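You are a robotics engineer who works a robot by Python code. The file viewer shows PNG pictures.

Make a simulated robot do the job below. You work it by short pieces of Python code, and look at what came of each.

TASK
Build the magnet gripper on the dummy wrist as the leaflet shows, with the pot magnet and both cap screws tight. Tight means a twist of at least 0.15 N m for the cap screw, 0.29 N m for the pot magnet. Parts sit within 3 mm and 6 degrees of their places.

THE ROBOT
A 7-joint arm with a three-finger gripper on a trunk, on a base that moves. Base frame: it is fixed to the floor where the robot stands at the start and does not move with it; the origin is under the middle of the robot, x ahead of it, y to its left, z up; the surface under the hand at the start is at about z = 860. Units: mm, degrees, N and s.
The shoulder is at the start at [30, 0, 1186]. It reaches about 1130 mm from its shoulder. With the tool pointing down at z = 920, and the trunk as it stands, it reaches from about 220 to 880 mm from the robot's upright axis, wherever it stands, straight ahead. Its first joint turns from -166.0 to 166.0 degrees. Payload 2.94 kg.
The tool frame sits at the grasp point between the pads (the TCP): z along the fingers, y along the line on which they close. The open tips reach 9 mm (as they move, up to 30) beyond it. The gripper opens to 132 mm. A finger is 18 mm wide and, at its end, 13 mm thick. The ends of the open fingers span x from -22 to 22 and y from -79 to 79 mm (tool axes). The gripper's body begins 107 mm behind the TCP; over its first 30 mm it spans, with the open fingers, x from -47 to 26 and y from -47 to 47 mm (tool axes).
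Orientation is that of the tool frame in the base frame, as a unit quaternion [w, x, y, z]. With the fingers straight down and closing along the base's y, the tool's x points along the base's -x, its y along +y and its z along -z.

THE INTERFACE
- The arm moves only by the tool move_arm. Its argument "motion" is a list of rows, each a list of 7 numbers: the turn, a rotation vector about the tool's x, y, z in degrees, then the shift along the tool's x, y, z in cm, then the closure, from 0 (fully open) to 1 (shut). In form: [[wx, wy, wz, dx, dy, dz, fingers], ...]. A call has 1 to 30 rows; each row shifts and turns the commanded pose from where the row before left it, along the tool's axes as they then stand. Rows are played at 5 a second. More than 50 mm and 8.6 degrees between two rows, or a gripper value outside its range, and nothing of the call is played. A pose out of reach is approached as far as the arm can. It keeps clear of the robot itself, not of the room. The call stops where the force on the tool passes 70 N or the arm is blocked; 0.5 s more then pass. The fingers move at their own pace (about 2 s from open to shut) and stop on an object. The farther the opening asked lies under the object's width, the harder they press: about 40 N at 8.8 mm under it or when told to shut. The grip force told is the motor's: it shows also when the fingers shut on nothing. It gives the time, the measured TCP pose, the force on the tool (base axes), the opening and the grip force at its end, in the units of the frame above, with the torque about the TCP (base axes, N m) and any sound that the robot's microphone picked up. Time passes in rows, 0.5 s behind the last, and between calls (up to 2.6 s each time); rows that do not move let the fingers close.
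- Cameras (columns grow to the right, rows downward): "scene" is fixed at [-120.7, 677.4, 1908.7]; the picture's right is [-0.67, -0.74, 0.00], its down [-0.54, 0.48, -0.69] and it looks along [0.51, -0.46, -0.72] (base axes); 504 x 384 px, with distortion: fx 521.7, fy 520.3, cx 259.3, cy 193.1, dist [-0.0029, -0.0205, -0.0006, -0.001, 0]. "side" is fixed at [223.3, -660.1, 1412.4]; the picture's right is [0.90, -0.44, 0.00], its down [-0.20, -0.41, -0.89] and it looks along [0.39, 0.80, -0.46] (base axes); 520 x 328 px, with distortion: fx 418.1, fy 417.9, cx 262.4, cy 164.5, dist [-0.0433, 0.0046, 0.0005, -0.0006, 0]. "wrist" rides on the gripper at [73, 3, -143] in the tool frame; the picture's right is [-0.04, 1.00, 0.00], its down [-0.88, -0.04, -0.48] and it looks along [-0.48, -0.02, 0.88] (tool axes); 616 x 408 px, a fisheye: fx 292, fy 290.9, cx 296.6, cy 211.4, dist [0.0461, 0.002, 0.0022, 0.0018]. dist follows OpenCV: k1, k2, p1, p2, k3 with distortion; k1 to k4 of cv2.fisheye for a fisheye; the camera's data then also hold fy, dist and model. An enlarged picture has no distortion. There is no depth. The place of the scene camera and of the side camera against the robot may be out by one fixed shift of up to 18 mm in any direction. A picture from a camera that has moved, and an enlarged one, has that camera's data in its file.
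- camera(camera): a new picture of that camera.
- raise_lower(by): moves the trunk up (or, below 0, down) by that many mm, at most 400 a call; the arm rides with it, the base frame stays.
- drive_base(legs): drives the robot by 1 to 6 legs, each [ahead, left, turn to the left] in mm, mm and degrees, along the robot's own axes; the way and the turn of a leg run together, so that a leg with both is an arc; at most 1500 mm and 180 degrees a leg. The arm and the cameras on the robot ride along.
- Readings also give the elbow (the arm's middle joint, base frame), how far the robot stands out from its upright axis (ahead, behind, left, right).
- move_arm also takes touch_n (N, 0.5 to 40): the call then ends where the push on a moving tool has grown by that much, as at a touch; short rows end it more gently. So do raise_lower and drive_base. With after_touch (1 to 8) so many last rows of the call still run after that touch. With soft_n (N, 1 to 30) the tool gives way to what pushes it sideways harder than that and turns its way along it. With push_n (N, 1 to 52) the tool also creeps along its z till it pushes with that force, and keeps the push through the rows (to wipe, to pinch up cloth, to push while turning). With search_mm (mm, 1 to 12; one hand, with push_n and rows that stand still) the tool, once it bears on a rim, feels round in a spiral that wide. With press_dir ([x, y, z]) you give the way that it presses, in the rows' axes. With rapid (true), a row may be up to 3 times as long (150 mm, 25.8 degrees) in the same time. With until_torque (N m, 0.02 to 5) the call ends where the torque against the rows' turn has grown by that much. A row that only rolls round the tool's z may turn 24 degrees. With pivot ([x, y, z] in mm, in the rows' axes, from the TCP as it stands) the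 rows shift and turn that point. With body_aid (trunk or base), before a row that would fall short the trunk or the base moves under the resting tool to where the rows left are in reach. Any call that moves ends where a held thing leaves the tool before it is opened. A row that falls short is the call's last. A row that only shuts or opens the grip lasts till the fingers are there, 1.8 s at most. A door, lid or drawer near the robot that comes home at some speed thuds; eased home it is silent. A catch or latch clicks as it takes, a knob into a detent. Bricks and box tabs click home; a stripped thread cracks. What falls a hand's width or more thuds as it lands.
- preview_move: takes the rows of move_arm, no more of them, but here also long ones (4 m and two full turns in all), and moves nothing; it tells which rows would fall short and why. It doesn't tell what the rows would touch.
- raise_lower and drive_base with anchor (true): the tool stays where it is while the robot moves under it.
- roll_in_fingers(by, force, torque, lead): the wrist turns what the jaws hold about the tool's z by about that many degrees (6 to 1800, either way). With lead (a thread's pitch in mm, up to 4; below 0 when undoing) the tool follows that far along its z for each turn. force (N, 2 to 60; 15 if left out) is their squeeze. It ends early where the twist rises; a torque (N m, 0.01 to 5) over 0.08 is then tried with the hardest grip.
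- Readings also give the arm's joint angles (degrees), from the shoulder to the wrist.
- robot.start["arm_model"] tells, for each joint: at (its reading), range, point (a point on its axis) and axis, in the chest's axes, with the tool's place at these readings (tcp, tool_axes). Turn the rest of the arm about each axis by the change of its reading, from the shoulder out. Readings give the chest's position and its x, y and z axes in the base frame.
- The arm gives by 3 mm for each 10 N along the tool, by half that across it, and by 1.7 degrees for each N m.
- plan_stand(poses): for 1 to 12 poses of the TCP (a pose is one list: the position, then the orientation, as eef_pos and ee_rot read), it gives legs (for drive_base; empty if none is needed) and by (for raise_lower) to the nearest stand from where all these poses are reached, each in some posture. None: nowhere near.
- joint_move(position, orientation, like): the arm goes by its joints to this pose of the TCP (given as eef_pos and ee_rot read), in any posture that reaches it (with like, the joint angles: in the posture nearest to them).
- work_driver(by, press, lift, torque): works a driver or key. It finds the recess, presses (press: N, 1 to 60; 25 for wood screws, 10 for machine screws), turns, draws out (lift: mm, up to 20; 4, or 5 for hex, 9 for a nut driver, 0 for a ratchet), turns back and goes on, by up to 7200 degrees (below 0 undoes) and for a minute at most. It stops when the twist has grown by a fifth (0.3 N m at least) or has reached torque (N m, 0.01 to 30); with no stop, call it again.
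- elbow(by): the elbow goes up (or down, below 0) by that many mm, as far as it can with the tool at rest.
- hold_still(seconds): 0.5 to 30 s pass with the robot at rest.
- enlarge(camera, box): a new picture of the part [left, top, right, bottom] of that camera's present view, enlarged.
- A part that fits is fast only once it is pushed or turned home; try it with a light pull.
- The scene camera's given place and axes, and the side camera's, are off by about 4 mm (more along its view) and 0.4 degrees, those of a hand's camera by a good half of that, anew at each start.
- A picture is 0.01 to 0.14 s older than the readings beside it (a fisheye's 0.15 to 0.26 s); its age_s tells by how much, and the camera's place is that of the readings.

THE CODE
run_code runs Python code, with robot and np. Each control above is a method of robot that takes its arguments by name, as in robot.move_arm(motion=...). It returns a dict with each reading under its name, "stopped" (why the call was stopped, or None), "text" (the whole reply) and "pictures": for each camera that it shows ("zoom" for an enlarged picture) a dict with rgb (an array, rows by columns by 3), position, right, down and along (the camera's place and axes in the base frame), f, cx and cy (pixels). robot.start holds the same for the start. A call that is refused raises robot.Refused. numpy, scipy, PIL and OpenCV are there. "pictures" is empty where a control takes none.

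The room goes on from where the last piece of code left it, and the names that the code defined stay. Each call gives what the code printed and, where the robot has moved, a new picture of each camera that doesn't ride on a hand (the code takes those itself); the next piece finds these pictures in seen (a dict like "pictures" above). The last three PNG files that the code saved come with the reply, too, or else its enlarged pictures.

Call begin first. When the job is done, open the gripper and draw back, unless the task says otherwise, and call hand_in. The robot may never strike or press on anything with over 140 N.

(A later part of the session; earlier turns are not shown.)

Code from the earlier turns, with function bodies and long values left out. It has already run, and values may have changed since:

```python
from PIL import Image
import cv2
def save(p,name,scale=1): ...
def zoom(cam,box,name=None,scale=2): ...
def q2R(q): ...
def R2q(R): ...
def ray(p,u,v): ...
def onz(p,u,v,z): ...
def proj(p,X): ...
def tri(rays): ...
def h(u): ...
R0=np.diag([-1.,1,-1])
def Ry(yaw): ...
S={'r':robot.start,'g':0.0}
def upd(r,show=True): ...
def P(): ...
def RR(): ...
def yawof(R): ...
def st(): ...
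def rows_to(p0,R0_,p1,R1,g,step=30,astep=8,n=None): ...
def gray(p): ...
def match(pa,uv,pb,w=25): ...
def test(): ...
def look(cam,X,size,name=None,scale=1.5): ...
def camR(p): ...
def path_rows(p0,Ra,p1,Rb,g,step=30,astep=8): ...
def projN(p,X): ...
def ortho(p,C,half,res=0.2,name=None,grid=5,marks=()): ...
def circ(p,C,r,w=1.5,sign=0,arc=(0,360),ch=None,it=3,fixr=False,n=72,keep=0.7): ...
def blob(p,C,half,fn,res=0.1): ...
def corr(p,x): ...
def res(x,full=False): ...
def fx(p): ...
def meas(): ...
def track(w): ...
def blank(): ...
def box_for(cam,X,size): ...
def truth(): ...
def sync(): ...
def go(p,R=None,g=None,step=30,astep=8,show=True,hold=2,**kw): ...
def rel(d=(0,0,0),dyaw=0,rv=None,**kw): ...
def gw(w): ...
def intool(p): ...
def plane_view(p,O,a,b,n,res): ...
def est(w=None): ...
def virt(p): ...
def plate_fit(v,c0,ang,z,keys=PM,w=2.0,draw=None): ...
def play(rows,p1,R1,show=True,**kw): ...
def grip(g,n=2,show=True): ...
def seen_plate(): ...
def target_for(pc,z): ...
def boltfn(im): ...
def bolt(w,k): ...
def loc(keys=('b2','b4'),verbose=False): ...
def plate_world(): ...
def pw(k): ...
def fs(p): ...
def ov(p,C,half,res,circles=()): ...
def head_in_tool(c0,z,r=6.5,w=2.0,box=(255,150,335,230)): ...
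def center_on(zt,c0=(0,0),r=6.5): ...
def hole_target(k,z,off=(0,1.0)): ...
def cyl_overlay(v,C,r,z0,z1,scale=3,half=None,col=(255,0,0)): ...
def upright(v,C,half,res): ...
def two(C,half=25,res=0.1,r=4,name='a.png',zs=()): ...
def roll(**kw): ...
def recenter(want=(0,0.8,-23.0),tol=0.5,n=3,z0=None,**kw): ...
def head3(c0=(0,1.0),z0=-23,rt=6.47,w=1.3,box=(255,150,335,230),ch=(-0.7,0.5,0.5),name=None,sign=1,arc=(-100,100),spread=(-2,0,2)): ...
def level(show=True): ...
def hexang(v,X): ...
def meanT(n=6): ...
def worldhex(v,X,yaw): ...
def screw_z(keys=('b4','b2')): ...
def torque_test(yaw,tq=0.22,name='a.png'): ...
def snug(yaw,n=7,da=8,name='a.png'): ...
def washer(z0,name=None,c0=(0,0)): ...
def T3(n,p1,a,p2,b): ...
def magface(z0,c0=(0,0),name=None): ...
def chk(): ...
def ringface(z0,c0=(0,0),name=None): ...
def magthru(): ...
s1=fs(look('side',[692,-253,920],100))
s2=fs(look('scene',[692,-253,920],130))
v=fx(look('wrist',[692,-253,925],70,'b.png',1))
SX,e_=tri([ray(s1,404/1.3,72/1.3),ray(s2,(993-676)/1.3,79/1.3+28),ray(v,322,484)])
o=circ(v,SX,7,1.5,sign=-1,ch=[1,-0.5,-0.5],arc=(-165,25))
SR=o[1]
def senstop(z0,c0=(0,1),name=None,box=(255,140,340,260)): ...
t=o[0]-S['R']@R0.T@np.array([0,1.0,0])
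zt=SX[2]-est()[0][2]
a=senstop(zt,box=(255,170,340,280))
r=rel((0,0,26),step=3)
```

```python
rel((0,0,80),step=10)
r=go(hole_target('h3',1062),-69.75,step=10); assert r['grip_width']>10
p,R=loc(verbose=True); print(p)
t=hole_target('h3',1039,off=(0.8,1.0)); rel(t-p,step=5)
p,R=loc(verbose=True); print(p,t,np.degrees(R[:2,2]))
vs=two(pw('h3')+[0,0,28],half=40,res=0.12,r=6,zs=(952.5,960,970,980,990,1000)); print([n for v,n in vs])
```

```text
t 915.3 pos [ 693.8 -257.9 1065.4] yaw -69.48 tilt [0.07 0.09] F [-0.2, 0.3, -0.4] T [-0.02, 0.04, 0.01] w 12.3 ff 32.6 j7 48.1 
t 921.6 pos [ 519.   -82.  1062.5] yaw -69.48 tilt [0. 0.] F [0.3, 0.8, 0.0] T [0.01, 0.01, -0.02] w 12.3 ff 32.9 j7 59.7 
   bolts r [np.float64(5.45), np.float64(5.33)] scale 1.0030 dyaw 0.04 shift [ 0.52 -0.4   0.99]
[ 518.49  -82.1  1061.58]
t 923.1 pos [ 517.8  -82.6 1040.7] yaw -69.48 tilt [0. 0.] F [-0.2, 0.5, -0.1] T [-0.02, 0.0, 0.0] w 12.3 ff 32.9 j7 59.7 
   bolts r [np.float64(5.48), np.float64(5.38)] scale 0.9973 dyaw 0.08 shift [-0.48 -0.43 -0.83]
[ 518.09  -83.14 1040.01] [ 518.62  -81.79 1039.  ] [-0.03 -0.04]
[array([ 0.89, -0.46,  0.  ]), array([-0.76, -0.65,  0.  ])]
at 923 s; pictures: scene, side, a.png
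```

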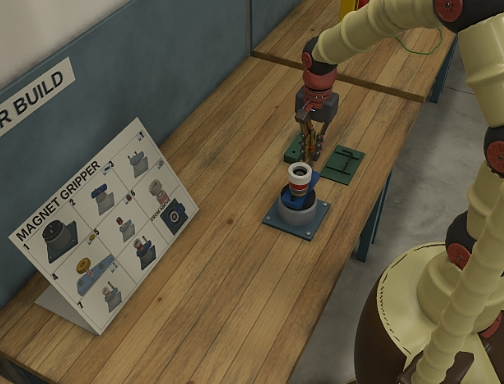

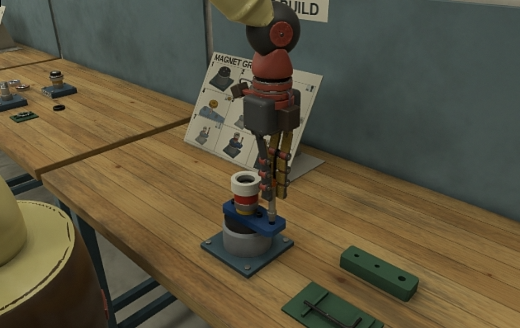

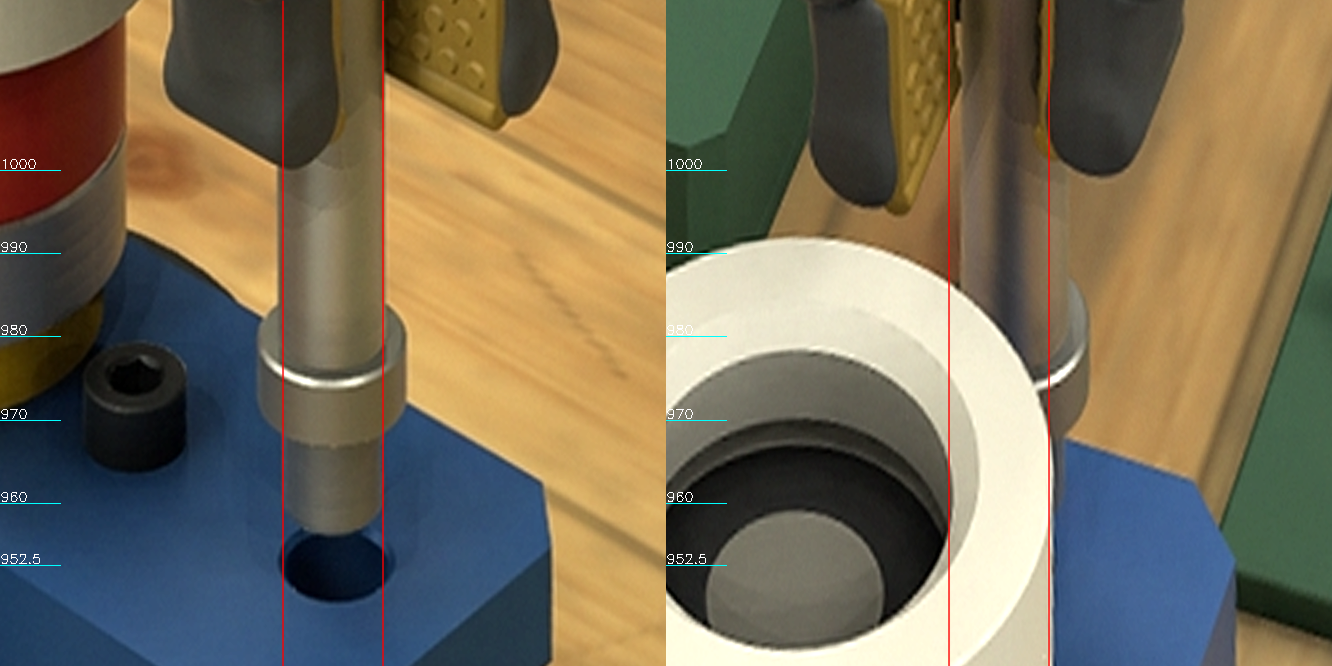

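```python
rel((1.2,1.3,-3.5),step=2)
p,R=loc(verbose=True); print(p)
vs=two(pw('h3')+[0,0,28],half=40,res=0.12,r=6,zs=(952.5,960,970,980,990,1000))
look('wrist',pw('h3')+[0,0,8],45,'c.png',1);
```

```text
t 924.0 pos [ 519.   -81.7 1036.6] yaw -69.48 tilt [0. 0.] F [0.5, 0.4, -0.9] T [0.0, -0.01, 0.02] w 12.3 ff 32.9 j7 59.8 
   bolts r [np.float64(5.49), np.float64(5.36)] scale 0.9967 dyaw 0.06 shift [ 0.43 -0.01 -1.02]
[ 519.06  -82.47 1036.28]
at 924 s; pictures: scene, side, a.png, c.png
```

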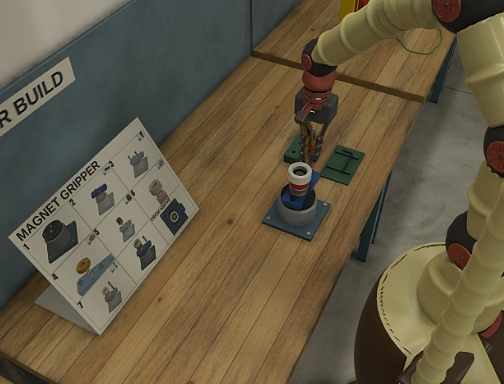

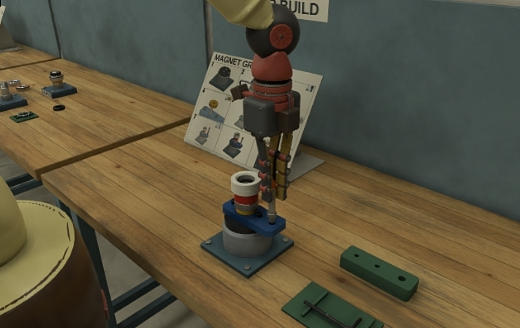

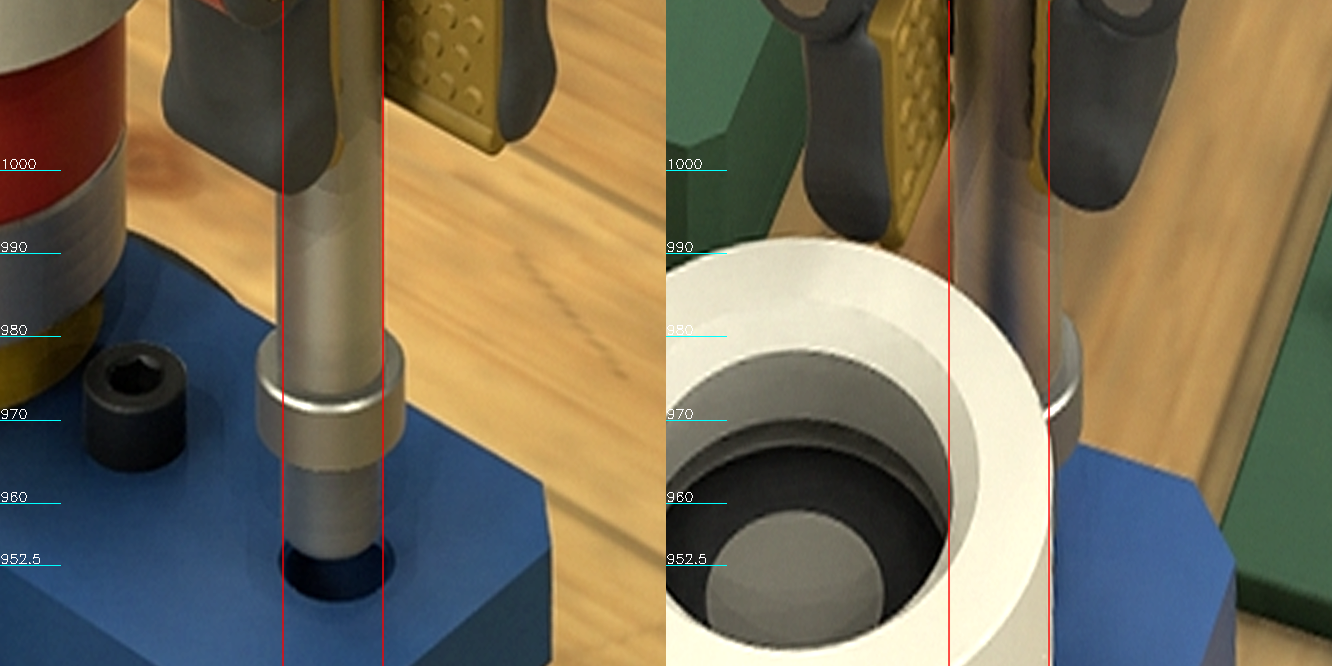

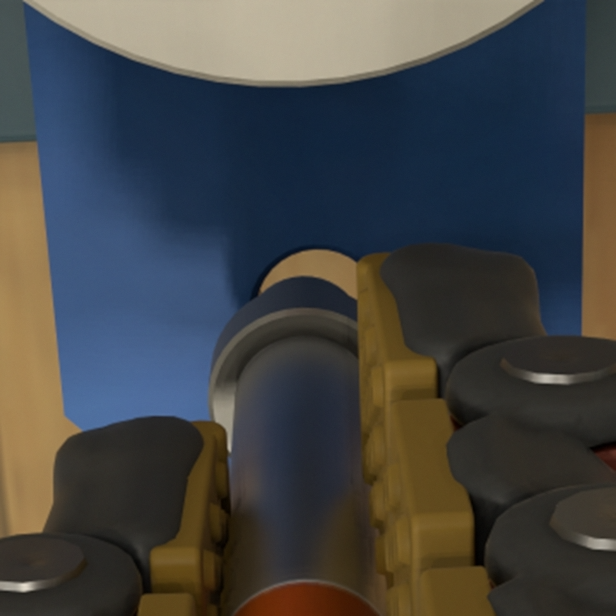

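```python
rel((1.2,0.5,0))
p,R=loc(verbose=True); print(p)
r=rel((0,0,-19),step=0.8,touch_n=7)
r=upd(robot.hold_still(seconds=0.6)); print(r.get('mean force'),r['torque'])
p,R=loc(verbose=True); print(p)
vs=two(pw('h3')+[0,0,28],half=40,res=0.14,r=6,zs=(952.5,960,970,980,990,1000))
```

```text
t 924.7 pos [ 519.3  -81.5 1037.3] yaw -69.48 tilt [0. 0.] F [0.3, 0.8, 0.4] T [0.0, -0.03, 0.01] w 12.3 ff 33.0 j7 59.9 
   bolts r [np.float64(5.47), np.float64(5.34)] scale 0.9999 dyaw -0.00 shift [-0.71 -0.11 -0.03]
[ 519.77  -82.09 1037.04]
t 929.9 pos [ 520.   -80.1 1019.5] yaw -69.48 tilt [0. 0.] F [-1.0, 1.1, 2.2] T [0.11, 0.16, -0.01] w 12.3 ff 33.1 j7 59.9 
  >> ['heard: snap']
t 930.5 pos [ 520.   -80.1 1019.5] yaw -69.48 tilt [0. 0.] F [-1.8, 1.3, 3.6] T [0.12, 0.15, -0.03] w 12.3 ff 33.3 j7 59.9 
[-1.85, 1.06, 3.81] [0.12, 0.15, -0.03]
   bolts r [np.float64(5.49), np.float64(5.35)] scale 0.9980 dyaw -0.03 shift [ 0.02 -0.87 -0.59]
[ 520.29  -81.8  1018.76]
at 930 s; pictures: scene, side, a.png
```

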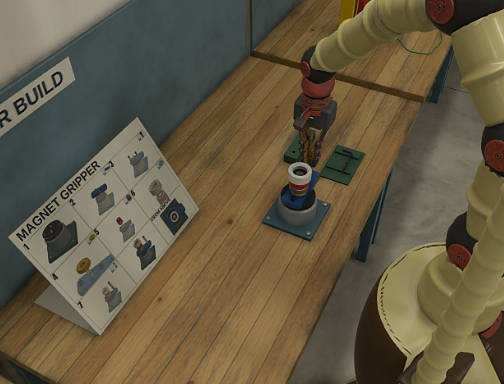

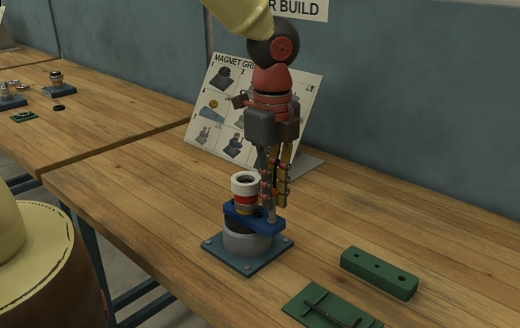

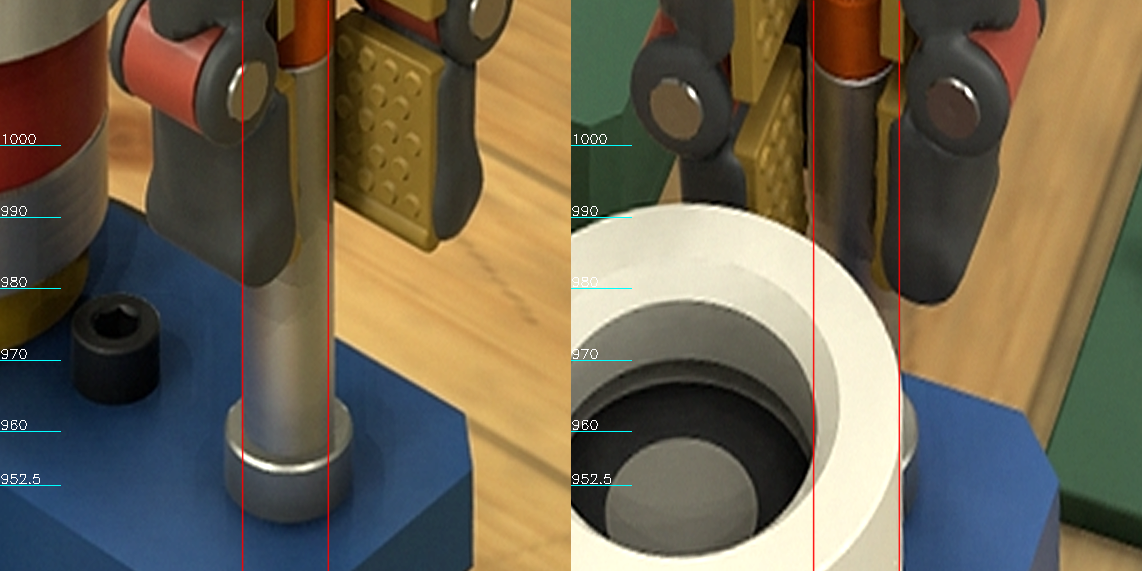

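```python
r=rel((0,0,-2.5),step=1); print(r.get('mean force'),loc()[0])
r=rel((0,0,3.5),step=1); print(r.get('mean force'))
r=rel((0,0,1.8),step=1); print('pull',r.get('mean force'),loc()[0])
r=rel((0,0,-2.0),step=1); print(r.get('mean force'))
grip(gw(26),3)
rel((0,0,70),step=6)
go([500,-25,1150],-69.75,g=0.0,step=15)
look('side',[503,-35,965],190,'a.png',2); look('wrist',[503,-35,965],170,'b.png',1.3); look('scene',[503,-35,965],220,'c.png',1.6);
```

```text
t 931.5 pos [ 520.1  -80.1 1019.5] yaw -69.48 tilt [0. 0.] F [-5.1, 0.8, 10.8] T [0.08, 0.2, -0.04] w 11.7 ff 33.0 j7 60.1 
[-3.55, 1.51, 10.92] [ 520.42  -81.81 1018.72]
t 932.8 pos [ 520.1  -80.1 1019.5] yaw -69.48 tilt [0. 0.] F [-2.6, 1.0, 1.2] T [0.09, 0.1, -0.01] w 11.7 ff 33.2 j7 60.1 
[-2.76, 0.88, 1.3]
t 933.7 pos [ 520.   -80.2 1019.5] yaw -69.48 tilt [ 0.09 -0.07] F [-0.4, 2.9, -4.3] T [0.12, 0.08, -0.01] w 11.7 ff 33.4 j7 59.9 
pull [-0.43, 2.62, -2.9] [ 520.05  -81.92 1018.57]
t 934.6 pos [ 520.1  -80.2 1019.5] yaw -69.48 tilt [0. 0.] F [-3.3, 3.1, 3.7] T [0.1, 0.1, -0.02] w 11.7 ff 32.7 j7 59.9 
[-2.87, 2.55, 3.28]
t 936.6 pos [ 520.5  -80.3 1019.6] yaw -69.48 tilt [-0.07 -0.09] F [0.1, 0.4, 0.6] T [0.02, -0.04, -0.01] w 25.6 ff 0.1 j7 60.1 
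t 939.5 pos [ 521.1  -80.3 1089. ] yaw -69.48 tilt [-0.07 -0.09] F [-0.3, 0.4, 0.1] T [-0.01, 0.0, -0.02] w 25.6 ff 0.1 j7 60.2 
t 941.5 pos [ 497.4  -25.7 1147.8] yaw -69.54 tilt [ 0.15 -0.38] F [0.6, 0.4, -0.6] T [-0.01, -0.01, 0.02] w 132.0 ff 0.2 j7 66.6
at 942 s; pictures: scene, side, a.png, b.png, c.png
```

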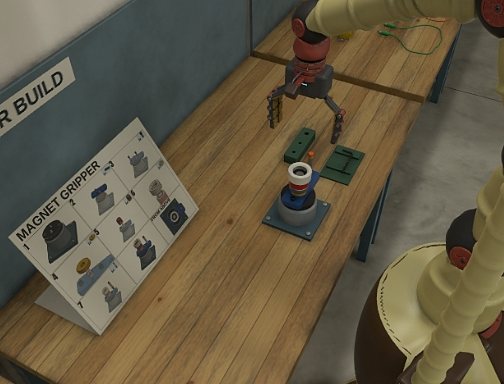

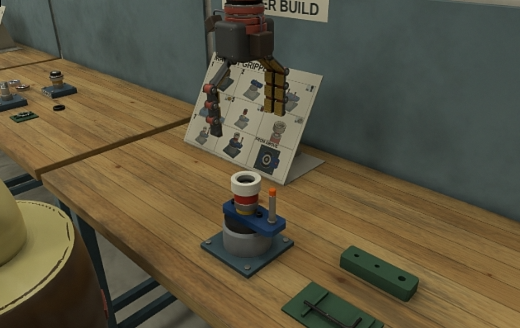

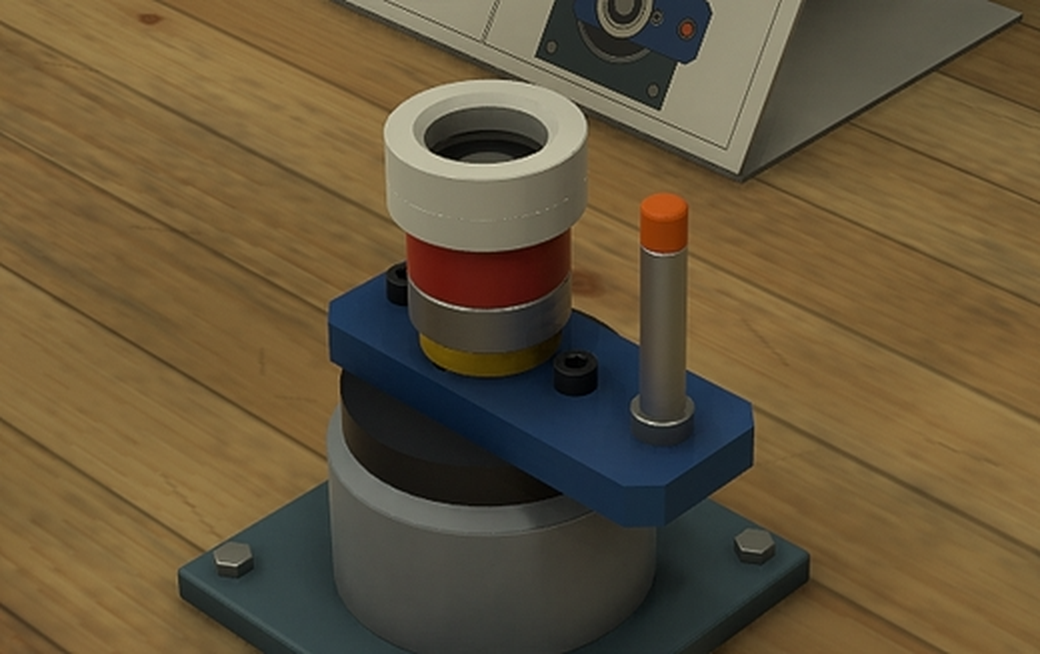

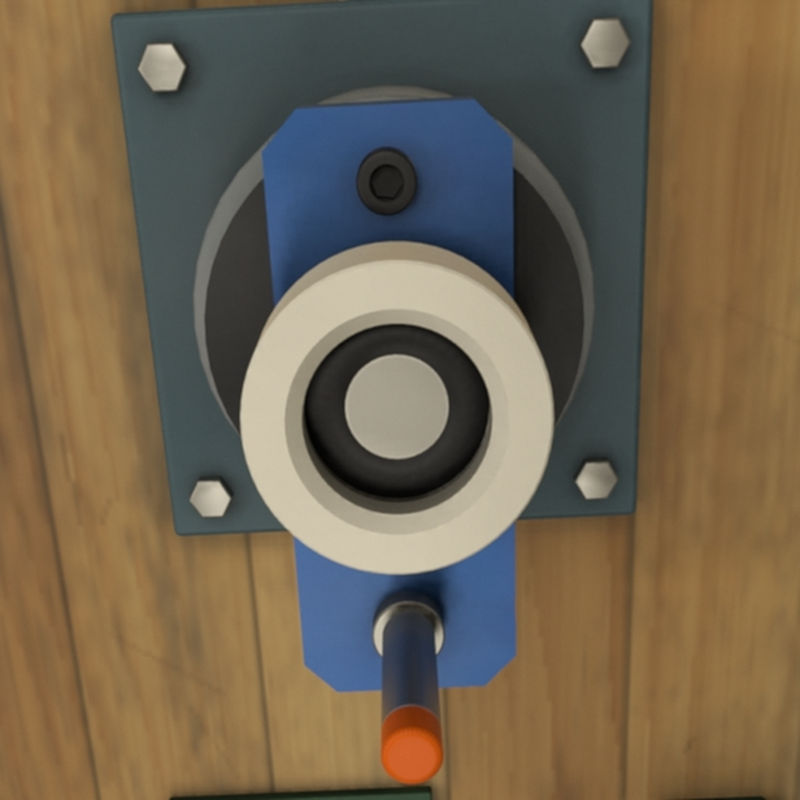

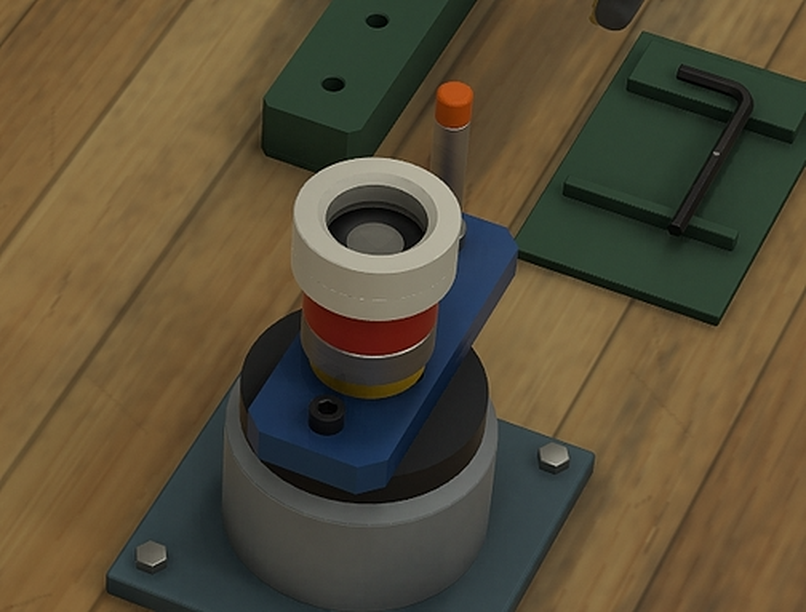

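```python
go([440,-26,1200],0,g=0.0,step=20)
look('side',[503,-35,955],210,'a.png',1.6);
```

```text
t 944.0 pos [ 440.7  -26.5 1198.2] yaw 0.00 tilt [ 0.34 -0.23] F [-0.2, -0.5, 0.2] T [0.02, -0.02, 0.0] w 132.0 ff 0.2 j7 -3.8
at 944 s; pictures: scene, side, a.png
```

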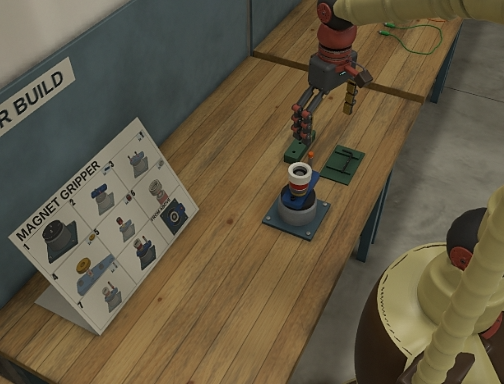

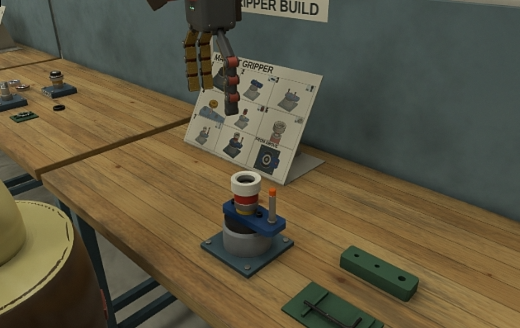

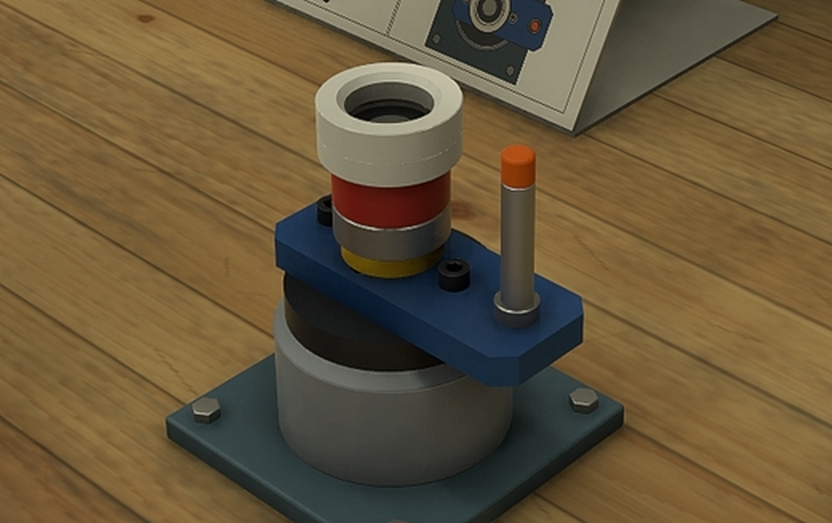

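Request:
hand_in()

```text
Handed in.
```

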